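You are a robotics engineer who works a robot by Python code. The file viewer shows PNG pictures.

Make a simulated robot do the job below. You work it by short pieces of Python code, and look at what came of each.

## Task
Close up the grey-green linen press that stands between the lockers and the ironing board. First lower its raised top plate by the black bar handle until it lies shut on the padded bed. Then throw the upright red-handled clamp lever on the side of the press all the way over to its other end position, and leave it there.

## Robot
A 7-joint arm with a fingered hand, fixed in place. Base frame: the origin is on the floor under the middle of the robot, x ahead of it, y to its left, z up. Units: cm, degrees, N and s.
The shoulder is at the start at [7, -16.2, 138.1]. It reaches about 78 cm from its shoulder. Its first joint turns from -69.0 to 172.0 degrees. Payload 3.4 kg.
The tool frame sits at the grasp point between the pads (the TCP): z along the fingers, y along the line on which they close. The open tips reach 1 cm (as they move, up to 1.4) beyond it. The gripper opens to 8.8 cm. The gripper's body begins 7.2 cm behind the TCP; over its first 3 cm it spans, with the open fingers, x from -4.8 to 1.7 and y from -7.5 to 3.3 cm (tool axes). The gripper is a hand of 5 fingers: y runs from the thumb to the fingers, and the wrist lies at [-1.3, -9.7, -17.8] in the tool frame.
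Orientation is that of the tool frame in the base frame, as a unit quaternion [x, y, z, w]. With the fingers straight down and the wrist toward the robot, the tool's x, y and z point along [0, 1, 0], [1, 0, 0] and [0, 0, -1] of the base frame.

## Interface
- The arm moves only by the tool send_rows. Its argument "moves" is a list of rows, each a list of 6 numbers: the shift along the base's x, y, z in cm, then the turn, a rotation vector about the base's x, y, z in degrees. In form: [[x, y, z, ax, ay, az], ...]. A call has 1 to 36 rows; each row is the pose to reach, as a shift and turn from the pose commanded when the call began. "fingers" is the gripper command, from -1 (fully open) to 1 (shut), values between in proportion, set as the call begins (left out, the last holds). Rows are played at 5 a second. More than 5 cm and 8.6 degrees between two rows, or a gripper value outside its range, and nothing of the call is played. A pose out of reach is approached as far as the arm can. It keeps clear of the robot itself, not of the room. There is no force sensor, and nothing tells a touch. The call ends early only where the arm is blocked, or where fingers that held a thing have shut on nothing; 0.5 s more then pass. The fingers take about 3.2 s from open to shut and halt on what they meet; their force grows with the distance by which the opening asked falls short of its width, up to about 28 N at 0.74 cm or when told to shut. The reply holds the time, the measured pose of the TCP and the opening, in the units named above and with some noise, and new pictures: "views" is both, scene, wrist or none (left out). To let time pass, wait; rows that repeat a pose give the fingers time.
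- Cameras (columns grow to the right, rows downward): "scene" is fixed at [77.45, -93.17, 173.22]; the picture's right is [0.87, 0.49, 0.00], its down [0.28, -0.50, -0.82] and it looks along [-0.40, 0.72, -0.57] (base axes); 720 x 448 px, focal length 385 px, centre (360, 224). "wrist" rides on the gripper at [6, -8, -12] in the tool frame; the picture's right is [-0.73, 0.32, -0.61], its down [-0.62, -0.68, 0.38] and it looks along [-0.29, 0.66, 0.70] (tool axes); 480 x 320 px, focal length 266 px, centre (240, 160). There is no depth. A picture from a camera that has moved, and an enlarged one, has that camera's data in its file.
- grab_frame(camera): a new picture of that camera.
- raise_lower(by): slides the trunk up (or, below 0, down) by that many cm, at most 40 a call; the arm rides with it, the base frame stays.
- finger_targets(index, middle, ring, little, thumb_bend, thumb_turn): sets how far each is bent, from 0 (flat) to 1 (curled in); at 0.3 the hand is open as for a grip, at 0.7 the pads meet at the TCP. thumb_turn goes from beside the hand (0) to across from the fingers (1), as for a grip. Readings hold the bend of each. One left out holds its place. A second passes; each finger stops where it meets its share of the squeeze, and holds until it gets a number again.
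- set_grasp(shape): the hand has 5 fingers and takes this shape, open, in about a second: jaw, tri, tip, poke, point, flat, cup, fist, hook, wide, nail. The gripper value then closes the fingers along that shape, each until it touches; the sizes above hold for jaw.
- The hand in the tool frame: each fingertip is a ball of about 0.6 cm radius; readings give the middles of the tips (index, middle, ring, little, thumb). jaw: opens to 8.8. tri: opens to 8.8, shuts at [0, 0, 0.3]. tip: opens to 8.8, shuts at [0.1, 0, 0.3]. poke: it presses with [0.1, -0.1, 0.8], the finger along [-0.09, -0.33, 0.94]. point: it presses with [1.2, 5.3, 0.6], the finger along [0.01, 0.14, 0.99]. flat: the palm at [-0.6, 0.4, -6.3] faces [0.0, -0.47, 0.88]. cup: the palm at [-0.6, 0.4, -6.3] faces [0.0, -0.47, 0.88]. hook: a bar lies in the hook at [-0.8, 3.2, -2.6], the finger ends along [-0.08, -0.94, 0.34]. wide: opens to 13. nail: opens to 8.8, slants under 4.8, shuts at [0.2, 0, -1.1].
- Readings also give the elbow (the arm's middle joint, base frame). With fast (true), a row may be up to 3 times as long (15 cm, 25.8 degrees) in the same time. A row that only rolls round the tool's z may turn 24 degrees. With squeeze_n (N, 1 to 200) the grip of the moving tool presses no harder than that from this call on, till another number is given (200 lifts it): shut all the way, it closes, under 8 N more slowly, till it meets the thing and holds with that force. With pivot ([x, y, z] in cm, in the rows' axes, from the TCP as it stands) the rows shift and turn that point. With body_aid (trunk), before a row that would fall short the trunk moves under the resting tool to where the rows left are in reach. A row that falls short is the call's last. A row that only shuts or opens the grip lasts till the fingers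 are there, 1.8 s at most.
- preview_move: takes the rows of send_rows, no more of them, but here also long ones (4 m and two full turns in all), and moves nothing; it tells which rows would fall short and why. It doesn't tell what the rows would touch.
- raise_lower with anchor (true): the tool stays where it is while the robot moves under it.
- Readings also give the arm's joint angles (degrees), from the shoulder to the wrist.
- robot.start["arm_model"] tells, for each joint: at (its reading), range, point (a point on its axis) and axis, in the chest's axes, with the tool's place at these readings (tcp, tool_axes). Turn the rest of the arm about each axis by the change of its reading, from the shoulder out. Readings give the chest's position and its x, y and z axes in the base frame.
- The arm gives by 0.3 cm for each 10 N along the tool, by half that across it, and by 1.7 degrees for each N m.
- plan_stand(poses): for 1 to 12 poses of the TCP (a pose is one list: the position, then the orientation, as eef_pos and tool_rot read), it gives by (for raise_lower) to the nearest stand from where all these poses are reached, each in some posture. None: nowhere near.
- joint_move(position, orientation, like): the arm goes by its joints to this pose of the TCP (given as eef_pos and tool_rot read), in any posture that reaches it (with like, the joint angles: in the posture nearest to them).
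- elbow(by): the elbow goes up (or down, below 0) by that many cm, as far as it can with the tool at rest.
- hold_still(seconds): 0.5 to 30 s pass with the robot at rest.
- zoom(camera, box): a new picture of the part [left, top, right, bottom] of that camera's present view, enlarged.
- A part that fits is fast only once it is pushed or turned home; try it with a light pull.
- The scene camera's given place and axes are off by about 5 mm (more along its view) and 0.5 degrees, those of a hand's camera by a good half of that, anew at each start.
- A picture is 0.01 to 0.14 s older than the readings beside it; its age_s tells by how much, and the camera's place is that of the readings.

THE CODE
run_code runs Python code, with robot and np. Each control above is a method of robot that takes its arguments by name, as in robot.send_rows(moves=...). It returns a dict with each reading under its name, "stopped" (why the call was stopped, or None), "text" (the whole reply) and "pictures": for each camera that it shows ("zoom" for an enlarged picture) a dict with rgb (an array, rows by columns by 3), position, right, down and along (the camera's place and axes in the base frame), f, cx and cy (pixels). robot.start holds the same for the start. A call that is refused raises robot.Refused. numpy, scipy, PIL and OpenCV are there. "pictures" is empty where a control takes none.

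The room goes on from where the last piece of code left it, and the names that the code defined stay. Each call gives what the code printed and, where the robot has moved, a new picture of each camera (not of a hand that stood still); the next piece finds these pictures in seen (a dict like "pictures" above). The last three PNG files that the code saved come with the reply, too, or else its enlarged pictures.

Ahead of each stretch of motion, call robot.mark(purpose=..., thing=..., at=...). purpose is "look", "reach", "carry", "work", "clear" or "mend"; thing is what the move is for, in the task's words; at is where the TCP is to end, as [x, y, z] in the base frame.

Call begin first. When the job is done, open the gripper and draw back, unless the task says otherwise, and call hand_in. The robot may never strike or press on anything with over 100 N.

Request:
begin()

```text
The code runs in /workdir/runs/start0.
clock: 0.0
eef_pos: [39.54, 2.97, 151.2]
tool_rot: [0.707, 0.707, 0.0, -0.001]
finger_gap: 8.79
shape: jaw
bend: [0.3, 0.3, 0.3, 0.3, 0.3, 0.97]
fingertips: [[0.44, 4.91, 0.25], [-0.93, 5.0, 0.25], [-2.36, 4.99, -0.04], [-3.64, 4.78, -1.63], [0.0, -4.97, 0.07]]
joint angles: [155.6, 16.8, -105.8, 96.7, -63.4, 80.8, -106.1]
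elbow: [20.15, -22.53, 165.49]
trunk travel left (down, up): [-86.7, 7.3]
chest position: [0.18, -0.02, 138.01]
chest axes: [[1.0, 0.0, -0.0003], [0.0, 1.0, 0.001], [0.0003, -0.001, 1.0]]
at 0 s; pictures: scene, wrist
```

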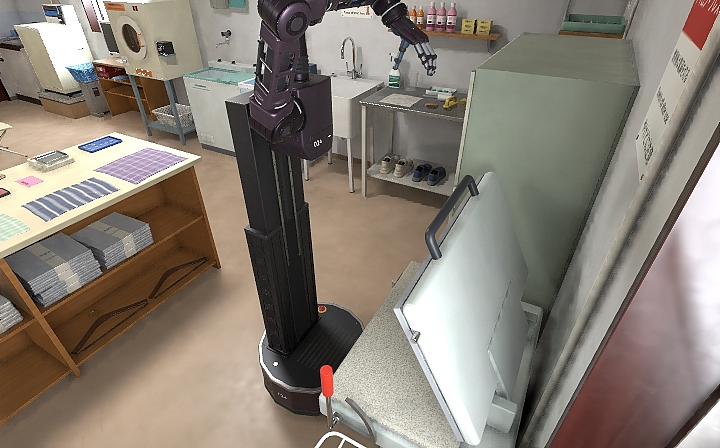

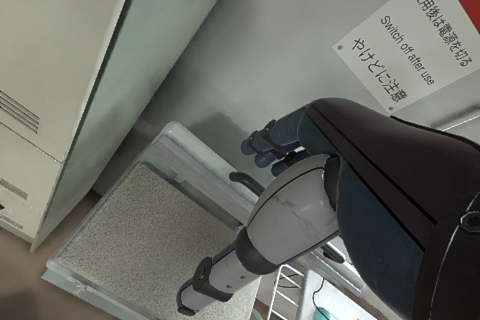

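```python
import numpy as np, json
from PIL import Image
s=robot.start
print(s.keys())
print(s['arm_model'])
for k,v in s['pictures'].items():
    print(k,{a:b for a,b in v.items() if a!='rgb'})
z1=robot.zoom(camera='scene',box=[300,150,600,448])
z2=robot.zoom(camera='scene',box=[400,160,520,280])
z3=robot.zoom(camera='scene',box=[295,348,415,448])
for i,z in enumerate([z1,z2,z3]):
    p=z['pictures']['zoom'];print({a:b for a,b in p.items() if a!='rgb'},p['rgb'].shape)
    Image.fromarray(p['rgb']).save(f'z{i}.png')
```

```text
dict_keys(['stopped', 'text', 'clock', 'eef_pos', 'tool_rot', 'finger_gap', 'shape', 'bend', 'fingertips', 'joint angles', 'elbow', 'trunk travel left (down, up)', 'chest position', 'chest axes', 'pictures', 'arm_model'])
{'at': [155.62, 16.79, -105.79, 96.73, -63.37, 80.78, -106.06], 'range': [[-66.0, 170.0], [-23.0, 147.0], [-147.0, 147.0], [2.0, 144.0], [-164.0, 164.0], [-81.0, 81.0], [-172.0, 172.0]], 'point': [[6.95, -9.38, 0.01], [6.95, -16.03, 0.02], [10.61, -18.7, 8.1], [20.19, -22.3, 27.37], [24.05, -14.88, 30.2], [29.62, 1.96, 30.85], [32.93, 1.96, 26.46]], 'axis': [[0.0, -1.0, 0.001], [0.911, -0.0004, -0.4124], [0.3949, -0.288, 0.8724], [-0.8442, 0.261, 0.4682], [0.3138, 0.9488, 0.0369], [-0.7669, 0.2762, -0.5794], [0.6029, 0.0004, -0.7978]], 'slides': [False, False, False, False, False, False, False], 'tcp': [39.33, 3.23, 13.08], 'tool_axes': [[-0.0007, 1.0, 0.0], [1.0, 0.0007, 0.0014], [0.0014, 0.0, -1.0]]}
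scene {'position': array([ 77.45, -93.17, 173.22]), 'right': array([0.8729, 0.4879, 0.    ]), 'down': array([ 0.2781, -0.4977, -0.8216]), 'along': array([-0.4008,  0.7172, -0.5701]), 'f': 384.8, 'cx': 360.0, 'cy': 224.0, 'age_s': 0.105}
wrist {'position': array([ 31.35,   9.05, 163.22]), 'right': array([ 0.3225, -0.7266,  0.6066]), 'down': array([-0.6807, -0.6233, -0.3848]), 'along': array([ 0.6578, -0.2888, -0.6957]), 'f': 265.9, 'cx': 240.0, 'cy': 160.0, 'age_s': 0.026}
{'position': array([ 77.45, -93.17, 173.22]), 'right': array([0.8729, 0.4879, 0.    ]), 'down': array([ 0.2781, -0.4977, -0.8216]), 'along': array([-0.4008,  0.7172, -0.5701]), 'f': 578.4, 'cx': 224.7, 'cy': 111.2, 'age_s': 0.105} (448, 720, 3)
{'position': array([ 77.45, -93.17, 173.22]), 'right': array([0.8729, 0.4879, 0.    ]), 'down': array([ 0.2781, -0.4977, -0.8216]), 'along': array([-0.4008,  0.7172, -0.5701]), 'f': 1436.4, 'cx': -13.3, 'cy': 238.9, 'age_s': 0.105} (448, 720, 3)
{'position': array([ 77.45, -93.17, 173.22]), 'right': array([0.8729, 0.4879, 0.    ]), 'down': array([ 0.2781, -0.4977, -0.8216]), 'along': array([-0.4008,  0.7172, -0.5701]), 'f': 1723.7, 'cx': 382.4, 'cy': -555.5, 'age_s': 0.105} (448, 720, 3)
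at 0 s; pictures: z0.png, z1.png, z2.png
```

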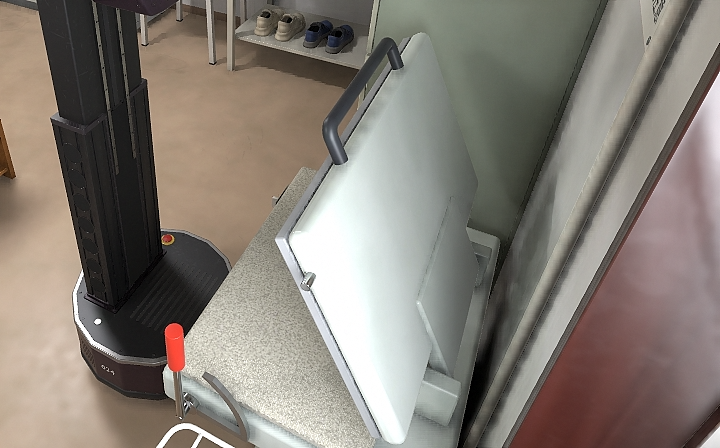

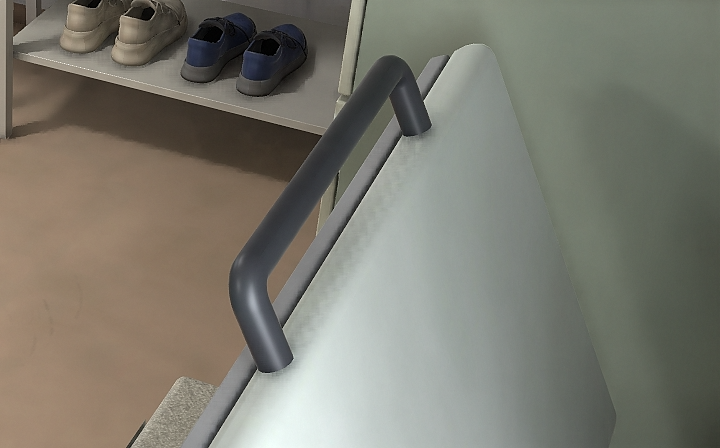

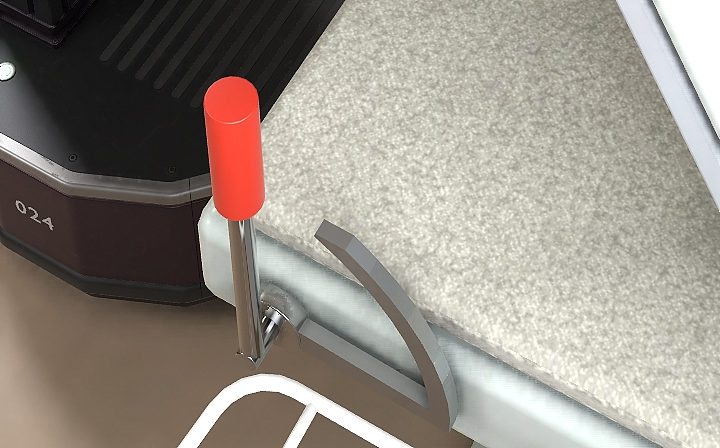

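```python
Z={}
def zoom(cam,box,name):
    z=robot.zoom(camera=cam,box=box); p=z['pictures']['zoom']; Z[name]=p
    Image.fromarray(p['rgb']).save(name+'.png'); print(name,p['f'],p['cx'],p['cy'],p['rgb'].shape); return p
Z['s0']=z1['pictures']['zoom'];Z['s1']=z2['pictures']['zoom'];Z['s2']=z3['pictures']['zoom']
zoom('wrist',[30,100,360,320],'w0')
zoom('wrist',[200,140,320,220],'w1')
zoom('wrist',[240,220,390,320],'w2')
```

```text
w0 386.8 305.5 87.3 (320, 480, 3)
w1 1063.7 160.0 80.0 (320, 480, 3)
w2 850.9 0.0 -192.0 (320, 480, 3)
at 0 s; pictures: w0.png, w1.png, w2.png
```

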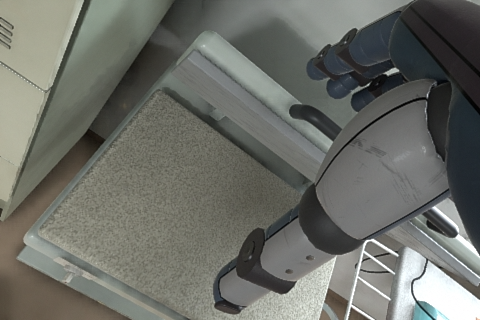

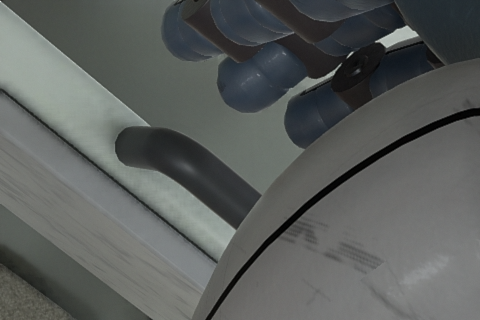

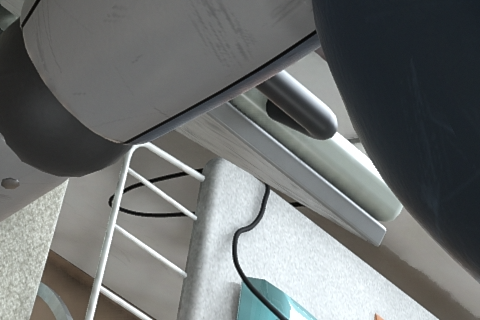

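```python
def ray(p,u,v):
    d=np.array(p['along'])+np.array(p['right'])*(u-p['cx'])/p['f']+np.array(p['down'])*(v-p['cy'])/p['f']
    return np.array(p['position'],float),d/np.linalg.norm(d)
def tri(*obs):
    A=np.zeros((3,3));b=np.zeros(3);R=[ray(Z[n] if isinstance(n,str) else n,u,v) for n,u,v in obs]
    for o,d in R:
        M=np.eye(3)-np.outer(d,d);A+=M;b+=M@o
    x=np.linalg.solve(A,b)
    return x.round(2),[round(float(np.linalg.norm(np.cross(x-o,d))),2) for o,d in R]
def proj(p,X):
    if isinstance(p,str):p=Z[p]
    d=np.array(X,float)-p['position'];z=d@p['along']
    return np.array([p['cx']+p['f']*(d@p['right'])/z,p['cy']+p['f']*(d@p['down'])/z]).T
def onplane(n,u,v,ax,val):
    o,d=ray(Z[n] if isinstance(n,str) else n,u,v);return (o+d*(val-o[ax])/d[ax]).round(2)
print('far foot',tri(('s1',417,129),('w1',128,147)))
print('near foot',tri(('s1',275,362),('w2',280,112)))
print('far corner',tri(('s1',390,68),('w1',165,146)))
print('near corner',tri(('s1',247,280),('w2',323,124)))
print('bed far front',tri(('s1',180,378),('w0',38,233)))
print('sole near',tri(('s0',277,239),('w2',380,245)))
print('sole far',tri(('s1',433,57),('w0',180,63)))
zoom('scene',[440,280,560,448],'s3')
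zoom('scene',[380,290,460,370],'s4')
zoom('wrist',[30,220,180,320],'w3')
```

```text
far foot (array([ 62.37,  -6.91, 124.91]), [0.33, 0.33])
near foot (array([ 62.39, -35.64, 125.5 ]), [0.03, 0.03])
far corner (array([ 60.12,  -6.86, 128.99]), [0.59, 0.59])
near corner (array([ 60.33, -34.94, 129.62]), [0.14, 0.14])
bed far front (array([42.41,  7.67, 84.12]), [0.15, 0.15])
sole near (array([ 60.19, -50.26, 123.65]), [0.1, 0.1])
sole far (array([ 59.44,   8.42, 122.37]), [0.05, 0.05])
s3 1026.0 -13.3 -149.3 (448, 720, 3)
s4 2154.7 24.0 -369.6 (448, 720, 3)
w3 850.9 672.0 -192.0 (320, 480, 3)
at 0 s; pictures: s3.png, s4.png, w3.png
```

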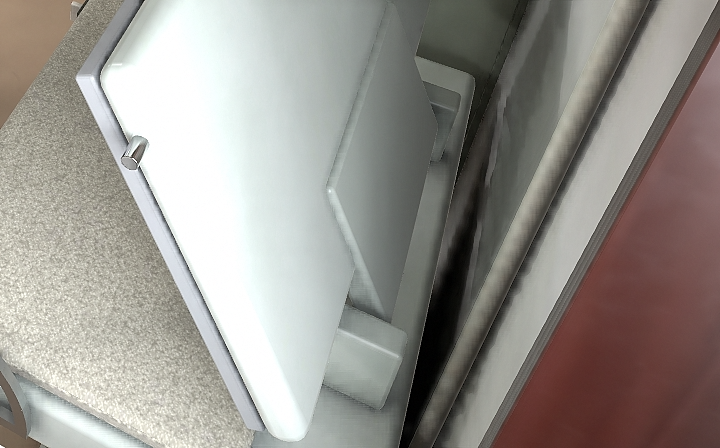

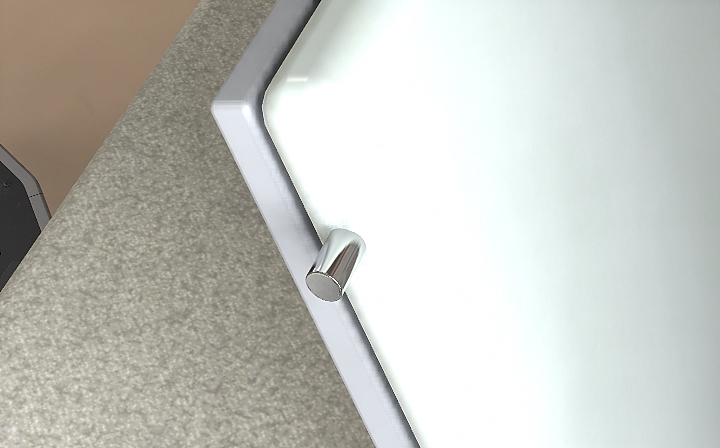

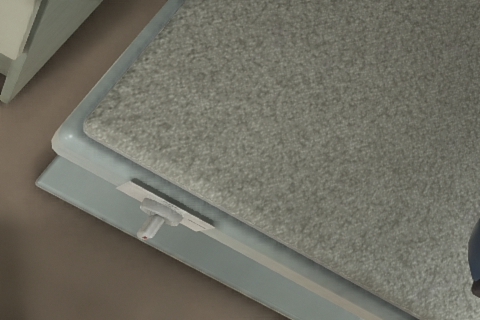

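```python
for y in (-50,-51):
    print('sole front',onplane('s3',77,77,1,y),'sole back',onplane('s3',252,431,1,y))
    print('cover back',onplane('s3',290,441,1,y+1))
for z in (84,85,86):
    print(z,'bed far front w',onplane('w3',85,128,2,z),'s',onplane('s1',180,378,2,z),'far back w',onplane('w0',160,88,2,z))
    print('  front edge s',onplane('s2',345,2,2,z),onplane('s2',265,120,2,z),onplane('s4',201,0,2,z),onplane('s4',0,290,2,z),' w',onplane('w3',420,318,2,z))
    print('  near edge s',onplane('s2',270,228,2,z),onplane('s2',640,430,2,z),onplane('s3',252,440,2,z),'w',onplane('w2',68,182,2,z),onplane('w2',35,318,2,z))
    print('  back edge w',onplane('w0',290,185,2,z))
for y in (-54,-56,-58,-60):
    print(y,'lever top',onplane('s2',231,99,1,y),'red bottom',onplane('s2',239,205,1,y),'pivot',onplane('s2',250,358,1,y),'pin',onplane('s4',324,286,1,y))
    print('    hook tip',onplane('s2',322,230,1,y),'hub',onplane('s2',277,315,1,y),'hook corner',onplane('s2',446,420,1,y))
```

```text
sole front [ 60.02 -50.   123.35] sole back [ 76.08 -50.    93.71]
cover back [ 78.77 -49.    93.13]
sole front [ 60.42 -51.   124.5 ] sole back [ 76.11 -51.    95.55]
cover back [ 78.74 -50.    94.94]
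84 bed far front w [42.63  7.67 84.  ] s [42.24  7.72 84.  ] far back w [77.21  7.63 84.  ]
  front edge s [ 42.25 -34.93  84.  ] [ 42.32 -44.27  84.  ] [42.14 -8.86 84.  ] [ 42.12 -32.42  84.  ]  w [ 42.4  -22.98  84.  ]
  near edge s [ 46.12 -49.75  84.  ] [ 67.9  -49.79  84.  ] [ 76.14 -45.43  84.  ] w [ 68.65 -51.2   84.  ] [ 54.47 -51.79  84.  ]
  back edge w [ 77.2  -31.39  84.  ]
85 bed far front w [42.49  7.69 85.  ] s [42.63  6.59 85.  ] far back w [76.63  7.64 85.  ]
  front edge s [ 42.64 -35.58  85.  ] [ 42.71 -44.82  85.  ] [42.54 -9.8  85.  ] [ 42.51 -33.1   85.  ]  w [ 42.26 -22.58  85.  ]
  near edge s [ 46.47 -50.24  85.  ] [ 68.   -50.28  85.  ] [ 76.15 -45.97  85.  ] w [ 68.18 -50.44  85.  ] [ 54.18 -51.02  85.  ]
  back edge w [ 76.62 -30.88  85.  ]
86 bed far front w [42.35  7.7  86.  ] s [43.03  5.46 86.  ] far back w [76.05  7.66 86.  ]
  front edge s [ 43.04 -36.23  86.  ] [ 43.11 -45.37  86.  ] [ 42.93 -10.75  86.  ] [ 42.91 -33.78  86.  ]  w [ 42.12 -22.17  86.  ]
  near edge s [ 46.82 -50.73  86.  ] [ 68.11 -50.76  86.  ] [ 76.16 -46.5   86.  ] w [ 67.71 -49.67  86.  ] [ 53.89 -50.26  86.  ]
  back edge w [ 76.04 -30.36  86.  ]
-54 lever top [ 47.44 -54.   102.04] red bottom [ 47.39 -54.    93.29] pivot [ 47.27 -54.    78.53] pin [ 65.42 -54.   122.53]
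    hook tip [ 52.24 -54.    95.05] hub [ 49.27 -54.    84.73] hook corner [ 59.21 -54.    83.83]
-56 lever top [ 48.97 -56.   105.67] red bottom [ 48.93 -56.    97.37] pivot [ 48.81 -56.    83.37] pin [ 66.03 -56.   125.12]
    hook tip [ 53.52 -56.    99.04] hub [ 50.7  -56.    89.25] hook corner [ 60.14 -56.    88.39]
-58 lever top [ 50.5 -58.  109.3] red bottom [ 50.46 -58.   101.45] pivot [ 50.35 -58.    88.2 ] pin [ 66.65 -58.   127.71]
    hook tip [ 54.81 -58.   103.04] hub [ 52.14 -58.    93.77] hook corner [ 61.07 -58.    92.95]
-60 lever top [ 52.04 -60.   112.94] red bottom [ 52.   -60.   105.53] pivot [ 51.9  -60.    93.04] pin [ 67.26 -60.   130.29]
    hook tip [ 56.1  -60.   107.03] hub [ 53.58 -60.    98.28] hook corner [ 62.   -60.    97.52]
at 0 s; pictures: none, as the robot has not moved
```

```python
zoom('scene',[300,385,380,448],'s5')
zoom('scene',[415,205,475,275],'s6')
zoom('wrist',[220,160,300,213],'w4')
```

```text
s5 2736.1 502.2 -1144.9 (448, 720, 3)
s6 2462.5 -184.0 121.6 (448, 720, 3)
w4 1595.5 120.0 1.0 (320, 480, 3)
at 0 s; pictures: s5.png, s6.png, w4.png
```

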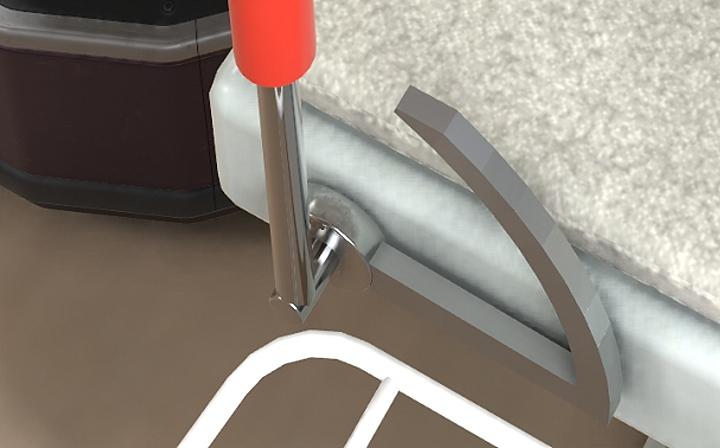

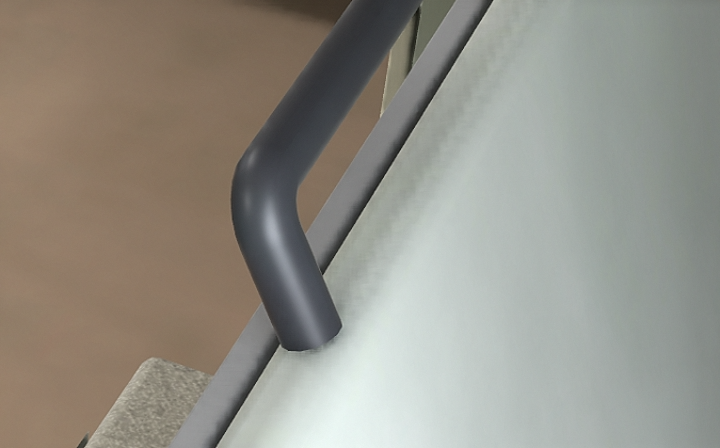

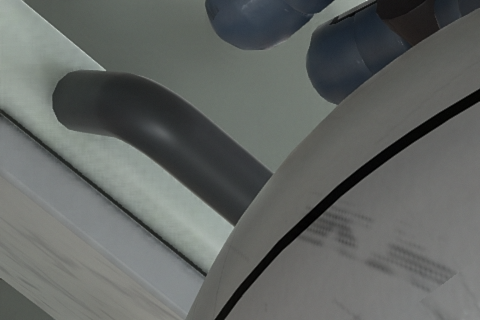

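```python
def ang_xz(n,u,v):
    o,d=ray(Z[n],u,v);return np.degrees(np.arctan2(d[2],d[0]))
print('scene L',ang_xz('s6',351,0),ang_xz('s6',255,138),ang_xz('s1',370,72),'R',ang_xz('s6',420,5),ang_xz('s6',305,175),ang_xz('s1',385,105))
print('wrist up',ang_xz('w4',272,173),ang_xz('w4',200,113),ang_xz('w2',284,71),'low',ang_xz('w4',234,226),ang_xz('w4',160,166),ang_xz('w2',257,88))
def isect(a1,a2):
    o1=Z['s6']['position'][[0,2]];o2=Z['w4']['position'][[0,2]]
    d1=np.array([np.cos(np.radians(a1)),np.sin(np.radians(a1))]);d2=np.array([np.cos(np.radians(a2)),np.sin(np.radians(a2))])
    t=np.linalg.solve(np.c_[d1,-d2],o2-o1);return (o1+t[0]*d1).round(2),t.round(1)
a1=(ang_xz('s6',351,0)+ang_xz('s6',420,5))/2;a2=(ang_xz('w4',272,173)+ang_xz('w4',234,226)+ang_xz('w2',284,71)+ang_xz('w2',257,88))/4
print(isect(a1,a2))
# wire rack
for z in (80,83,86,89,92):
    print(z,'s',onplane('s5',400,372,2,z),onplane('s5',520,440,2,z),onplane('s5',200,440,2,z),'w',onplane('w2',124,170,2,z),onplane('w2',89,318,2,z))
print('pin base',onplane('s4',346,243,1,-50.3))
for y in (-52,-53,-54,-55,-56,-57):
    print(y,'hubface',onplane('s5',328,243,1,y),'axle end',onplane('s5',288,305,1,y),'pin end',onplane('s4',324,286,1,y))
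print('hook in wrist',[onplane('w2',45,290,1,y) for y in (-52,-53,-54,-55)])
```

```text
scene L -113.01062082106812 -112.91700854298077 -112.86803998707028 R -110.61890561957999 -110.63813156370654 -110.51641407324651
wrist up -47.84139377725022 -47.87043151177484 -47.802086767740725 low -50.38651634920708 -50.41808611658932 -50.2674992544713
(array([ 60.15, 130.  ]), array([46.6, 44. ]))
80 s [ 52.07 -54.72  80.  ] [ 56.59 -54.66  80.  ] [ 47.5  -59.75  80.  ] w [ 76.17 -62.17  80.  ] [ 58.7  -62.16  80.  ]
83 s [ 52.89 -55.96  83.  ] [ 57.26 -55.9   83.  ] [ 48.46 -60.82  83.  ] w [ 74.55 -59.61  83.  ] [ 57.71 -59.6   83.  ]
86 s [ 53.7  -57.19  86.  ] [ 57.94 -57.14  86.  ] [ 49.42 -61.9   86.  ] w [ 72.93 -57.04  86.  ] [ 56.72 -57.03  86.  ]
89 s [ 54.52 -58.43  89.  ] [ 58.61 -58.38  89.  ] [ 50.39 -62.98  89.  ] w [ 71.32 -54.47  89.  ] [ 55.74 -54.46  89.  ]
92 s [ 55.34 -59.67  92.  ] [ 59.28 -59.62  92.  ] [ 51.35 -64.05  92.  ] w [ 69.7 -51.9  92. ] [ 54.75 -51.89  92.  ]
pin base [ 64.81 -50.3  120.1 ]
-52 hubface [ 47.52 -52.    79.53] axle end [ 45.55 -52.    73.54] pin end [ 64.8  -52.   119.94]
-53 hubface [ 48.24 -53.    81.81] axle end [ 46.32 -53.    75.96] pin end [ 65.11 -53.   121.23]
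-54 hubface [ 48.97 -54.    84.09] axle end [ 47.1  -54.    78.38] pin end [ 65.42 -54.   122.53]
-55 hubface [ 49.7  -55.    86.36] axle end [ 47.87 -55.    80.8 ] pin end [ 65.73 -55.   123.82]
-56 hubface [ 50.43 -56.    88.64] axle end [ 48.65 -56.    83.22] pin end [ 66.03 -56.   125.12]
-57 hubface [ 51.15 -57.    90.91] axle end [ 49.42 -57.    85.64] pin end [ 66.34 -57.   126.41]
hook in wrist [array([ 57.31, -52.  ,  84.11]), array([ 57.73, -53.  ,  82.81]), array([ 58.16, -54.  ,  81.51]), array([ 58.58, -55.  ,  80.22])]
at 0 s; pictures: none, as the robot has not moved
```

```python
from scipy.spatial.transform import Rotation as Rot, Slerp
R0=Rot.from_matrix(np.array([[0,1,0],[1,0,0],[0,0,-1.]]).T)
def Ry(d): return Rot.from_rotvec([0,np.radians(d),0])
def Rz(d): return Rot.from_rotvec([0,0,np.radians(d)])
def Ra(a): return Ry(-a)*R0
H=np.array([84.4,-20.5,89.5]);BAR=np.array([60.15,-20.5,130.0])
def plate_pose(t,a0,depth=0.8):
    R=Ra(a0);p=BAR+R.apply([0,0,depth])
    return H+Ry(-t).apply(p-H),Ry(-t)*R
PV=np.array([48,-54.7,81.2])
def lever_pose(t,a0,yaw=0,r=19.3):
    R=Rz(yaw)*Ra(a0);p=PV+[0,0,r]
    return PV+Ry(-t).apply(p-PV),Ry(-t)*R
def P(pr): return list(map(float,np.r_[pr[0],pr[1].as_quat()]))
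print(Ra(30).as_matrix().round(2))
for a0 in (0,10,20,28):
    print(a0,robot.plan_stand(poses=[P(plate_pose(0,a0,-6))]+[P(plate_pose(t,a0)) for t in (0,20,40,62)])['text'])
for a0,yaw in ((-20,0),(-10,0),(0,0),(-20,-25),(-10,-25)):
    print(a0,yaw,robot.plan_stand(poses=[P(lever_pose(0,a0,yaw,26))]+[P(lever_pose(t,a0,yaw)) for t in (0,30,60,90,110)])['text'])
```

```text
[[ 0.    0.87  0.5 ]
 [ 1.    0.    0.  ]
 [ 0.    0.5  -0.87]]
0 by: 0.0
10 by: -10.0
20 by: None
28 by: None
-20 0 by: None
-10 0 by: None
0 0 by: None
-20 -25 by: None
-10 -25 by: None
at 0 s; pictures: scene, wrist
```

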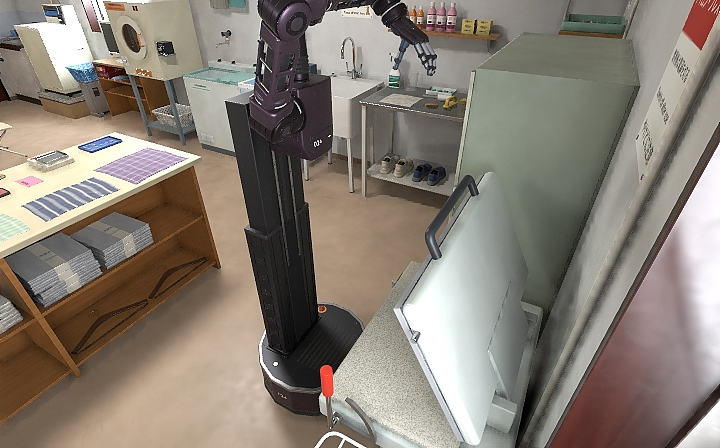

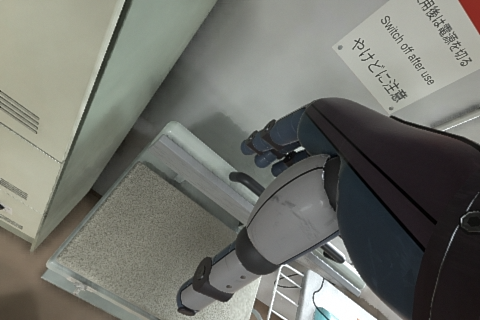

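```python
from scipy.optimize import least_squares
am=s['arm_model'];AT=np.array(am['at']);RG=np.array(am['range']);PT=np.array(am['point']);AX=np.array(am['axis']);AX/=np.linalg.norm(AX,axis=1)[:,None]
def rodr(a,t):
    K=np.array([[0,-a[2],a[1]],[a[2],0,-a[0]],[-a[1],a[0],0]]);return np.eye(3)+np.sin(t)*K+(1-np.cos(t))*K@K
def fk(q,cz=138.0):
    R=np.eye(3);t=np.array([0.18,-0.02,cz]);pts=[]
    for i in range(7):
        pts.append(R@PT[i]+t)
        Ri=rodr(AX[i],np.radians(q[i]-AT[i]));t=t+R@(PT[i]-Ri@PT[i]);R=R@Ri
    return R@np.array(am['tcp'])+t,R@np.array(am['tool_axes']).T,np.array(pts)
def ik(p,R,q0,cz,w=0.002):
    Rm=R.as_matrix()
    def f(q):
        a,b,_=fk(q,cz);return np.r_[a-p,Rot.from_matrix(b@Rm.T).as_rotvec()*30,w*(q-q0)]
    r=least_squares(f,np.clip(q0,RG[:,0]+.1,RG[:,1]-.1),bounds=(RG[:,0],RG[:,1]),max_nfev=60)
    return r.x,np.linalg.norm(r.fun[:6])
def rows_from(p0,Rr,poses):
    return [list(map(float,np.r_[p-p0,np.degrees((R*Rr.inv()).as_rotvec())])) for p,R in poses]
p0=np.array(s['eef_pos']);Rs=Rot.from_quat(s['tool_rot'])
for a0 in (0,10):
    ps=[plate_pose(0,a0,-7)]+[plate_pose(t,a0) for t in (0,10,20,30,40,50,56,62)]
    print(a0,robot.preview_move(moves=rows_from(p0,Rs,ps))['text'])
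    for cz in (138,128,122):
        q=AT.copy();print(' cz',cz)
        for p,R in ps:
            q,e=ik(p,R,q,cz);pts=fk(q,cz)[2];print('  ',p.round(1),q.round(0),round(e,2),pts[3].round(0),pts[5].round(0))
```

```text
0 would fall short: row 5, 6, 7, 8, 9 (row 5: joint 5 at its end (1 is at the shoulder); short by 6.8 cm and 9.0 degrees; another posture of the arm reaches the last pose; with body_aid the robot looks for a place from which the rows are in reach)
fingertips at the last pose, as now bent (base frame): [[40.3, -19.9, 90.9], [40.4, -21.3, 91.0], [40.1, -22.7, 91.1], [38.6, -24.0, 91.7], [35.6, -20.4, 82.2]]
 cz 138
   [ 60.2 -20.5 137. ] [ 130.   40. -123.   82.  -82.   60. -141.] 0.0 [ 27. -34. 153.] [ 50. -22. 155.]
   [ 60.2 -20.5 129.2] [ 125.   42. -126.   90.  -92.   52. -132.] 0.0 [ 28. -35. 150.] [ 50. -22. 147.]
   [ 53.6 -20.5 124.4] [ 121.   58. -124.  118. -126.   55. -105.] 0.0 [ 24. -41. 146.] [ 41. -22. 140.]
   [ 48.  -20.5 118.5] [ 107.   67. -125.  136. -161.   62.  -85.] 0.0 [ 21. -44. 141.] [ 33. -22. 132.]
   [ 43.5 -20.5 111.8] [ -11.   17.    9.  139. -164.   61. -172.] 1.26 [  4. -26. 109.] [ 26. -23. 123.]
   [ 40.3 -20.5 104.3] [ -29.   19.    7.  127. -164.   22. -172.] 2.97 [ -5. -26. 111.] [ 22. -25. 112.]
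   [ 38.4 -20.5  96.4] [ -30.   20.    0.  102. -164.  -15. -172.] 4.36 [ -5. -27. 111.] [ 19. -26. 101.]
   [ 37.9 -20.5  91.6] [ -24.   19.   -6.   81. -164.  -37. -172.] 4.58 [ -2. -26. 110.] [ 18. -26.  93.]
   [ 38.  -20.5  86.7] [  -8.   14.  -13.   44. -164.  -66. -172.] 3.79 [  6. -23. 108.] [ 18. -25.  85.]
 cz 128
   [ 60.2 -20.5 137. ] [ 134.   33. -116.   65.  -74.   73. -153.] 0.0 [ 27. -31. 146.] [ 50. -22. 155.]
   [ 60.2 -20.5 129.2] [ 131.   39. -120.   79.  -81.   64. -143.] 0.0 [ 27. -34. 144.] [ 50. -22. 147.]
   [ 53.6 -20.5 124.4] [ 133.   56. -121.  113. -107.   60. -118.] 0.0 [ 22. -40. 140.] [ 41. -22. 140.]
   [ 48.  -20.5 118.5] [ 126.   68. -122.  137. -137.   64.  -98.] 0.0 [ 19. -44. 135.] [ 33. -22. 132.]
   [ 43.5 -20.5 111.8] [  17.   64.  -22.  144. -164.   71. -120.] 2.61 [ 14. -43. 115.] [ 29. -23. 122.]
   [ 40.3 -20.5 104.3] [ -23.   17.   12.  144. -164.   45. -172.] 1.6 [ -2. -26. 100.] [ 22. -23. 111.]
   [ 38.4 -20.5  96.4] [ -35.   18.    9.  127. -164.    6. -172.] 3.44 [ -7. -26. 103.] [ 19. -25. 101.]
   [ 37.9 -20.5  91.6] [ -34.   19.    4.  111. -164.  -15. -172.] 4.37 [ -7. -26. 102.] [ 18. -26.  94.]
   [ 38.  -20.5  86.7] [ -28.   19.   -2.   91. -164.  -36. -172.] 4.81 [ -4. -26. 101.] [ 18. -26.  86.]
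 cz 122
   [ 60.2 -20.5 137. ] [ 136.   26. -114.   47.  -70.   81. -162.] 0.0 [ 28. -27. 142.] [ 50. -22. 155.]
   [ 60.2 -20.5 129.2] [ 134.   35. -117.   69.  -76.   71. -150.] 0.0 [ 27. -32. 140.] [ 50. -22. 147.]
   [ 53.6 -20.5 124.4] [ 139.   53. -118.  106.  -97.   64. -125.] 0.0 [ 22. -39. 137.] [ 41. -22. 140.]
   [ 48.  -20.5 118.5] [ 136.   67. -119.  133. -122.   66. -105.] 0.0 [ 18. -43. 131.] [ 33. -22. 132.]
   [ 43.5 -20.5 111.8] [ 115.   77. -114.  144. -151.   64.  -97.] 3.23 [ 16. -46. 125.] [ 30. -23. 123.]
   [ 40.3 -20.5 104.3] [ -13.   23.   11.  144. -164.   52. -166.] 4.71 [  3. -29.  94.] [ 25. -24. 109.]
   [ 38.4 -20.5  96.4] [ -34.   17.   13.  140. -164.   20. -172.] 2.47 [ -7. -26.  96.] [ 19. -24. 101.]
   [ 37.9 -20.5  91.6] [ -37.   18.    9.  126. -164.   -2. -172.] 3.73 [ -8. -26.  97.] [ 18. -25.  94.]
   [ 38.  -20.5  86.7] [ -34.   19.    3.  109. -164.  -23. -172.] 4.6 [ -7. -26.  96.] [ 18. -26.  87.]
10 would fall short: row 4, 5, 6, 7, 8, 9 (row 4: joint 5 at its end (1 is at the shoulder); short by 2.7 cm and 3.0 degrees; another posture of the arm reaches the last pose; with body_aid the robot looks for a place from which the rows are in reach)
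fingertips at the last pose, as now bent (base frame): [[39.6, -19.9, 91.4], [39.7, -21.3, 91.5], [39.4, -22.7, 91.6], [37.8, -24.0, 91.9], [36.4, -20.4, 82.0]]
 cz 138
   [ 58.9 -20.5 136.9] [ 135.   46. -126.   97.  -97.   53. -126.] 0.0 [ 25. -37. 153.] [ 46. -22. 153.]
   [ 60.3 -20.5 129.2] [ 126.   46. -128.   99. -110.   46. -117.] 0.0 [ 27. -37. 150.] [ 48. -22. 145.]
   [ 53.8 -20.5 124.4] [ 118.   61. -125.  124. -145.   55.  -93.] 0.0 [ 23. -42. 145.] [ 39. -22. 138.]
   [ 48.2 -20.5 118.6] [   8.   20.    5.  138. -164.   78. -168.] 0.69 [ 14. -27. 110.] [ 31. -23. 129.]
   [ 43.7 -20.5 111.8] [ -18.   18.    9.  137. -164.   43. -172.] 1.97 [  1. -26. 109.] [ 25. -24. 120.]
   [ 40.4 -20.5 104.4] [ -31.   19.    6.  121. -164.    4. -172.] 3.68 [ -5. -27. 112.] [ 21. -25. 109.]
   [ 38.5 -20.5  96.6] [ -27.   19.   -2.   92. -164.  -32. -172.] 4.74 [ -4. -26. 111.] [ 19. -26.  97.]
   [ 38.  -20.5  91.7] [ -18.   17.   -8.   66. -164.  -56. -172.] 4.53 [  1. -25. 109.] [ 18. -25.  89.]
   [ 38.  -20.5  86.9] [  -2.   11.  -14.   30. -164.  -81. -172.] 2.92 [  9. -21. 108.] [ 18. -24.  83.]
 cz 128
   [ 58.9 -20.5 136.9] [ 140.   41. -120.   83.  -84.   63. -140.] 0.0 [ 24. -34. 146.] [ 46. -22. 153.]
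   [ 60.3 -20.5 129.2] [ 134.   44. -123.   90.  -93.   55. -132.] 0.0 [ 25. -36. 144.] [ 48. -22. 145.]
   [ 53.8 -20.5 124.4] [ 133.   59. -122.  121. -123.   58. -107.] 0.0 [ 21. -41. 139.] [ 39. -22. 138.]
   [ 48.2 -20.5 118.6] [ 123.   71. -124.  142. -155.   66.  -89.] 0.0 [ 18. -44. 133.] [ 31. -22. 129.]
   [ 43.7 -20.5 111.8] [  -1.   19.   10.  144. -164.   66. -169.] 2.85 [  9. -27.  99.] [ 27. -23. 118.]
   [ 40.4 -20.5 104.4] [ -28.   17.   13.  141. -164.   28. -172.] 2.19 [ -4. -26. 101.] [ 21. -24. 109.]
   [ 38.5 -20.5  96.6] [ -35.   19.    7.  120. -164.  -11. -172.] 4.13 [ -7. -26. 103.] [ 18. -26.  98.]
   [ 38.  -20.5  91.7] [ -31.   19.    1.  102. -164.  -32. -172.] 4.83 [ -6. -26. 102.] [ 18. -26.  90.]
   [ 38.  -20.5  86.9] [ -22.   18.   -5.   79. -164.  -54. -172.] 4.9 [ -2. -25. 100.] [ 18. -25.  83.]
 cz 122
   [ 58.9 -20.5 136.9] [ 141.   36. -116.   70.  -78.   70. -149.] 0.0 [ 25. -32. 142.] [ 46. -22. 153.]
   [ 60.3 -20.5 129.2] [ 137.   41. -120.   82.  -85.   61. -140.] 0.0 [ 25. -34. 139.] [ 48. -22. 145.]
   [ 53.8 -20.5 124.4] [ 139.   57. -119.  115. -111.   60. -115.] 0.0 [ 20. -41. 135.] [ 39. -22. 138.]
   [ 48.2 -20.5 118.6] [ 133.   70. -121.  140. -139.   66.  -97.] 0.0 [ 17. -44. 130.] [ 31. -22. 129.]
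   [ 43.7 -20.5 111.8] [  22.   68.  -20.  144. -164.   66. -117.] 4.5 [ 14. -44. 112.] [ 29. -24. 119.]
   [ 40.4 -20.5 104.4] [ -21.   17.   13.  144. -164.   35. -172.] 3.32 [ -1. -26.  94.] [ 22. -24. 106.]
   [ 38.5 -20.5  96.6] [ -36.   17.   12.  133. -164.    2. -172.] 3.29 [ -8. -26.  97.] [ 18. -25.  98.]
   [ 38.  -20.5  91.7] [ -36.   18.    7.  118. -164.  -19. -172.] 4.38 [ -8. -26.  97.] [ 18. -26.  91.]
   [ 38.  -20.5  86.9] [ -30.   18.    1.   99. -164.  -40. -172.] 4.99 [ -5. -26.  95.] [ 18. -26.  83.]
at 0 s; pictures: scene, wrist
```

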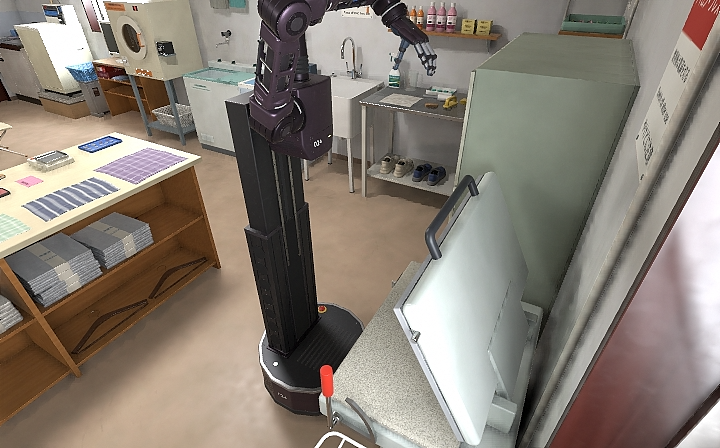

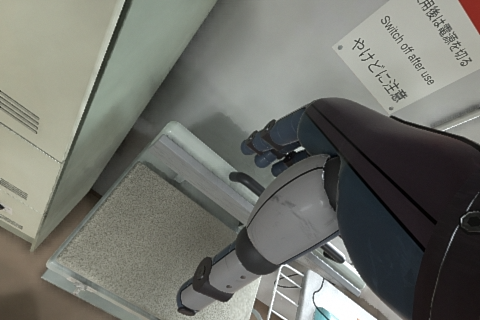

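```python
for a0,yaw in ((-20,0),(-10,0),(0,0),(10,0),(-20,-25),(-10,-25),(0,-25),(0,-45),(-15,-45)):
    out=[]
    for pr in [lever_pose(0,a0,yaw,26)]+[lever_pose(t,a0,yaw) for t in (0,30,60,90,100,110)]:
        out.append(robot.plan_stand(poses=[P(pr)]).get('by'))
    allp=robot.plan_stand(poses=[P(lever_pose(0,a0,yaw,25))]+[P(lever_pose(t,a0,yaw)) for t in (0,30,60,90)]).get('by')
    print(a0,yaw,out,allp)
```

```text
-20 0 [None, None, -10.0, -20.0, -40.0, -50.0, -60.0] None
-10 0 [-10.0, -20.0, -10.0, -20.0, -40.0, -50.0, -60.0] None
0 0 [-10.0, -20.0, -20.0, -30.0, -50.0, -60.0, -60.0] None
10 0 [-10.0, -20.0, -20.0, -30.0, -50.0, -60.0, -70.0] None
-20 -25 [-10.0, -10.0, -10.0, -20.0, -40.0, -50.0, -50.0] None
-10 -25 [-10.0, -20.0, -10.0, -20.0, -40.0, -50.0, -50.0] -30.0
0 -25 [-10.0, -20.0, -10.0, -20.0, -40.0, -50.0, -60.0] -30.0
0 -45 [-10.0, -20.0, 0.0, -20.0, -40.0, -40.0, -50.0] -30.0
-15 -45 [-10.0, -20.0, -10.0, -20.0, -40.0, -40.0, -50.0] None
at 0 s; pictures: scene, wrist
```

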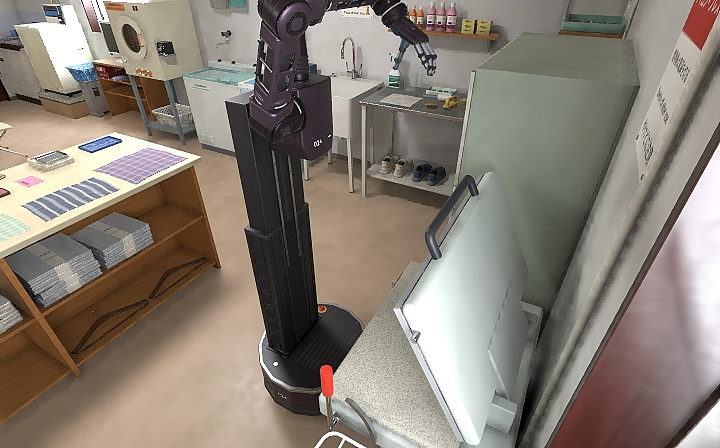

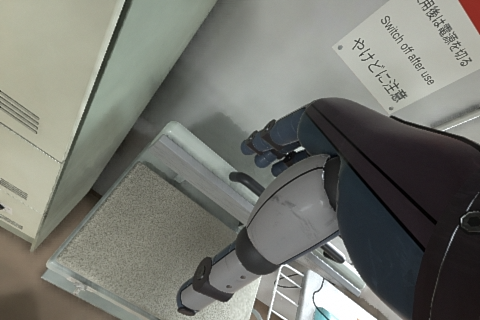

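```python
def line_isect(idx):
    A=np.zeros((3,3));b=np.zeros(3)
    for i in idx:
        M=np.eye(3)-np.outer(AX[i],AX[i]);A+=M;b+=M@PT[i]
    x=np.linalg.solve(A,b);return x,[np.linalg.norm(np.cross(x-PT[i],AX[i])).round(2) for i in idx]
S0,e1=line_isect([0,1,2]);W0,e2=line_isect([4,5,6]);print(S0,e1,W0,e2)
TA=np.array(am['tool_axes']).T;Wt=TA.T@(W0-np.array(am['tcp']))
def pk1(w,u,v):
    u=u-w*(w@u);v=v-w*(w@v);return np.arctan2(w@np.cross(u,v),u@v)
def pk2(w1,w2,u,v):
    c=w1@w2;al=(c*(w2@u)-w1@v)/(c*c-1);be=(c*(w1@v)-w2@u)/(c*c-1);x=np.cross(w1,w2)
    g2=(u@u-al*al-be*be-2*al*be*c)/(x@x)
    if g2<0:return []
    return [(pk1(w1,z,v),pk1(w2,u,z)) for z in (al*w1+be*w2+g*np.sqrt(g2)*x for g in (1,-1))]
q4s=np.linspace(2,144,300);d4=np.array([np.linalg.norm(PT[3]+rodr(AX[3],np.radians(q-AT[3]))@(W0-PT[3])-S0) for q in q4s]);im=d4.argmax();print(q4s[im],d4[im],d4[-1])
wrap=lambda a:(a+180)%360-180
def allik(p,R,cz,step=4):
    Rm=R.as_matrix();C=np.array([0.18,-0.02,cz]);W=p+Rm@Wt-C;d=np.linalg.norm(W-S0)
    if d>d4[im] or d<d4[-1]:return np.zeros((0,7))
    q4=np.interp(-d,-d4[im:],q4s[im:]);R4=rodr(AX[3],np.radians(q4-AT[3]));w4=PT[3]+R4@(W0-PT[3])-S0;out=[]
    for q3 in np.arange(-146,147,step):
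        R3=rodr(AX[2],np.radians(q3-AT[2]))
        for t1,t2 in pk2(AX[0],AX[1],R3@w4,W-S0):
            q1=wrap(AT[0]+np.degrees(t1));q2=wrap(AT[1]+np.degrees(t2))
            if not(RG[0,0]<q1<RG[0,1] and RG[1,0]<q2<RG[1,1]):continue
            Rw=(rodr(AX[0],t1)@rodr(AX[1],t2)@R3@R4).T@Rm@TA.T
            for t5,t6 in pk2(AX[4],AX[5],AX[6],Rw@AX[6]):
                R7=(rodr(AX[4],t5)@rodr(AX[5],t6)).T@Rw;t7=pk1(AX[6],AX[5],R7@AX[5])
                q=np.r_[q1,q2,q3,q4,wrap(AT[4:]+np.degrees([t5,t6,t7]))]
                if np.all(q>RG[:,0]) and np.all(q<RG[:,1]):out.append(q)
    return np.array(out).reshape(-1,7)
def marg(Q):return np.minimum(Q-RG[:,0],RG[:,1]-Q)
def best_path(ps,czs,show=True):
    if np.isscalar(czs):czs=[czs]*len(ps)
    L=[allik(p,R,c) for (p,R),c in zip(ps,czs)];L=[Q[Q[:,1]>8] for Q in L]
    if any(len(Q)==0 for Q in L):print('none',[len(Q) for Q in L]);return
    nc=lambda Q:(np.maximum(0,25-marg(Q))**2).sum(1)*2
    c=nc(L[0]);bk=[]
    for A,B in zip(L[:-1],L[1:]):
        D=((A[:,None]-B[None])**2).sum(2)+c[:,None];bk.append(D.argmin(0));c=D.min(0)+nc(B)
    i=c.argmin();cost=c[i];path=[L[-1][i]]
    for k in range(len(bk)-1,-1,-1):i=bk[k][i];path.append(L[k][i])
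    path=np.array(path[::-1]);print('cost',round(cost),'margins',marg(path).min(0).round())
    if show:
        for q,cz in zip(path,czs):a,_,pts=fk(q,cz);print('  ',a.round(0),q.round(0),pts[3].round(0),pts[5].round(0))
    return path
for a0,cz in ((0,138),(10,138),(10,134),(-10,138),(20,133)):
    print(a0,cz);best_path([plate_pose(0,a0,-7)]+[plate_pose(t,a0) for t in (0,10,20,30,40,50,56,62)],cz)
```

```text
[  6.95098977 -16.03085751   0.01773614] [np.float64(0.0), np.float64(0.0), np.float64(0.0)] [29.61723834  1.95872932 30.85075473] [np.float64(0.0), np.float64(0.0), np.float64(0.0)]
11.498327759197325 57.28557144450085 23.48681084582129
0 138
cost 18978 margins [52. 53. 45.  4. 54.  6. 15.]
   [ 60. -21. 137.] [ 118.   44. -102.   82.   86.  -71.   40.] [ 29. -35. 149.] [ 50. -22. 155.]
   [ 60. -21. 129.] [107.  48. -98.  90.  76. -67.  46.] [ 29. -37. 144.] [ 50. -22. 147.]
   [ 54. -20. 124.] [ 94.  62. -90. 118.  52. -68.  64.] [ 24. -42. 139.] [ 41. -22. 140.]
   [ 48. -20. 119.] [ 73.  71. -86. 136.  22. -67.  80.] [ 20. -44. 134.] [ 33. -22. 132.]
   [ 44. -20. 112.] [ 44.  72. -82. 140. -17. -67.  94.] [ 16. -45. 130.] [ 26. -22. 122.]
   [ 40. -20. 104.] [ 18.  66. -78. 128. -53. -68. 109.] [ 12. -43. 124.] [ 21. -22. 112.]
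   [ 38. -20.  96.] [  2.  53. -70. 104. -80. -67. 127.] [  9. -39. 118.] [ 19. -22. 100.]
   [ 38. -20.  92.] [ -4.  42. -62.  85. -98. -67. 140.] [  7. -35. 113.] [ 18. -22.  94.]
   [ 38. -20.  87.] [  -0.   30.  -62.   57. -110.  -75.  157.] [  8. -29. 110.] [ 18. -22.  87.]
10 138
cost 24401 margins [ 36.  32.  73.   6.  99.   1. 122.]
   [ 59. -21. 137.] [ 99.  50. -74.  97.  65. -79.  46.] [ 29. -38. 142.] [ 46. -22. 153.]
   [ 60. -21. 129.] [ 80.  49. -62.  99.  53. -78.  45.] [ 29. -38. 136.] [ 48. -22. 145.]
   [ 54. -21. 124.] [ 49.  54. -38. 124.  34. -80.  50.] [ 23. -40. 127.] [ 39. -22. 138.]
   [ 48. -21. 119.] [ 11.  46. -14. 138.  11. -72.  43.] [ 14. -38. 117.] [ 31. -22. 129.]
   [ 44. -21. 112.] [-18.  21.   2. 137.   0. -43.  21.] [  1. -27. 110.] [ 25. -22. 119.]
   [ 40. -21. 104.] [-30.   9.   6. 122.  16.  -5.  -5.] [ -6. -21. 110.] [ 21. -22. 108.]
   [ 38. -21.  97.] [-28.  12.  -2.  95.  17.  31.  -6.] [ -5. -23. 110.] [ 18. -22.  97.]
   [ 38. -21.  92.] [-20.  12.  -6.  72.  15.  52.  -3.] [ -1. -22. 109.] [ 18. -22.  90.]
   [ 38. -21.  87.] [ -4.   9. -10.  33.  13.  80.   2.] [  8. -20. 107.] [ 18. -22.  83.]
10 134
cost 21141 margins [52. 52. 53.  1. 44.  1. 14.]
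   [ 59. -21. 137.] [118.  49. -94.  92.  77. -72.  46.] [ 27. -37. 144.] [ 46. -22. 153.]
   [ 60. -21. 129.] [105.  51. -90.  96.  66. -68.  50.] [ 28. -38. 140.] [ 48. -22. 145.]
   [ 54. -20. 124.] [ 90.  64. -82. 124.  44. -69.  67.] [ 23. -43. 135.] [ 39. -22. 138.]
   [ 48. -20. 119.] [ 64.  73. -74. 141.  13. -69.  80.] [ 18. -45. 130.] [ 31. -22. 129.]
   [ 44. -20. 112.] [ 32.  74. -70. 143. -27. -69.  95.] [ 14. -45. 125.] [ 25. -22. 119.]
   [ 40. -20. 104.] [  7.  66. -66. 130. -64. -68. 110.] [ 10. -43. 119.] [ 21. -22. 108.]
   [ 38. -20.  97.] [ -7.  52. -58. 106. -92. -67. 129.] [  6. -39. 113.] [ 18. -22.  97.]
   [ 38. -20.  92.] [  -8.   41.  -54.   86. -108.  -70.  143.] [  5. -35. 109.] [ 18. -22.  90.]
   [ 38. -20.  87.] [  -4.   29.  -54.   60. -120.  -80.  158.] [  7. -29. 106.] [ 18. -22.  83.]
-10 138
cost 18253 margins [48. 57. 33.  4. 60.  8. 25.]
   [ 61. -21. 137.] [ 122.   34. -114.   64.  104.  -73.   28.] [ 31. -31. 152.] [ 55. -22. 156.]
   [ 60. -21. 129.] [ 114.   41. -110.   78.   92.  -68.   37.] [ 30. -34. 147.] [ 54. -22. 148.]
   [ 53. -20. 124.] [ 106.   58. -102.  111.   67.  -67.   59.] [ 26. -41. 143.] [ 44. -22. 142.]
   [ 48. -20. 118.] [ 86.  68. -94. 131.  39. -67.  75.] [ 21. -44. 137.] [ 35. -22. 134.]
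   [ 43. -20. 112.] [ 58.  73. -90. 140.   2. -67.  89.] [ 17. -45. 132.] [ 28. -22. 125.]
   [ 40. -20. 104.] [ 31.  69. -86. 132. -36. -67. 104.] [ 14. -44. 126.] [ 23. -22. 115.]
   [ 38. -20.  96.] [ 14.  58. -82. 112. -64. -68. 120.] [ 12. -41. 120.] [ 19. -22. 104.]
   [ 38. -20.  91.] [  4.  49. -74.  95. -80. -66. 132.] [ 10. -38. 116.] [ 18. -22.  97.]
   [ 38. -20.  87.] [  2.  38. -70.  72. -95. -69. 147.] [  9. -33. 112.] [ 18. -22.  90.]
20 133
none [76, 76, 87, 50, 62, 56, 46, 27, 0]
at 0 s; pictures: none, as the robot has not moved
```

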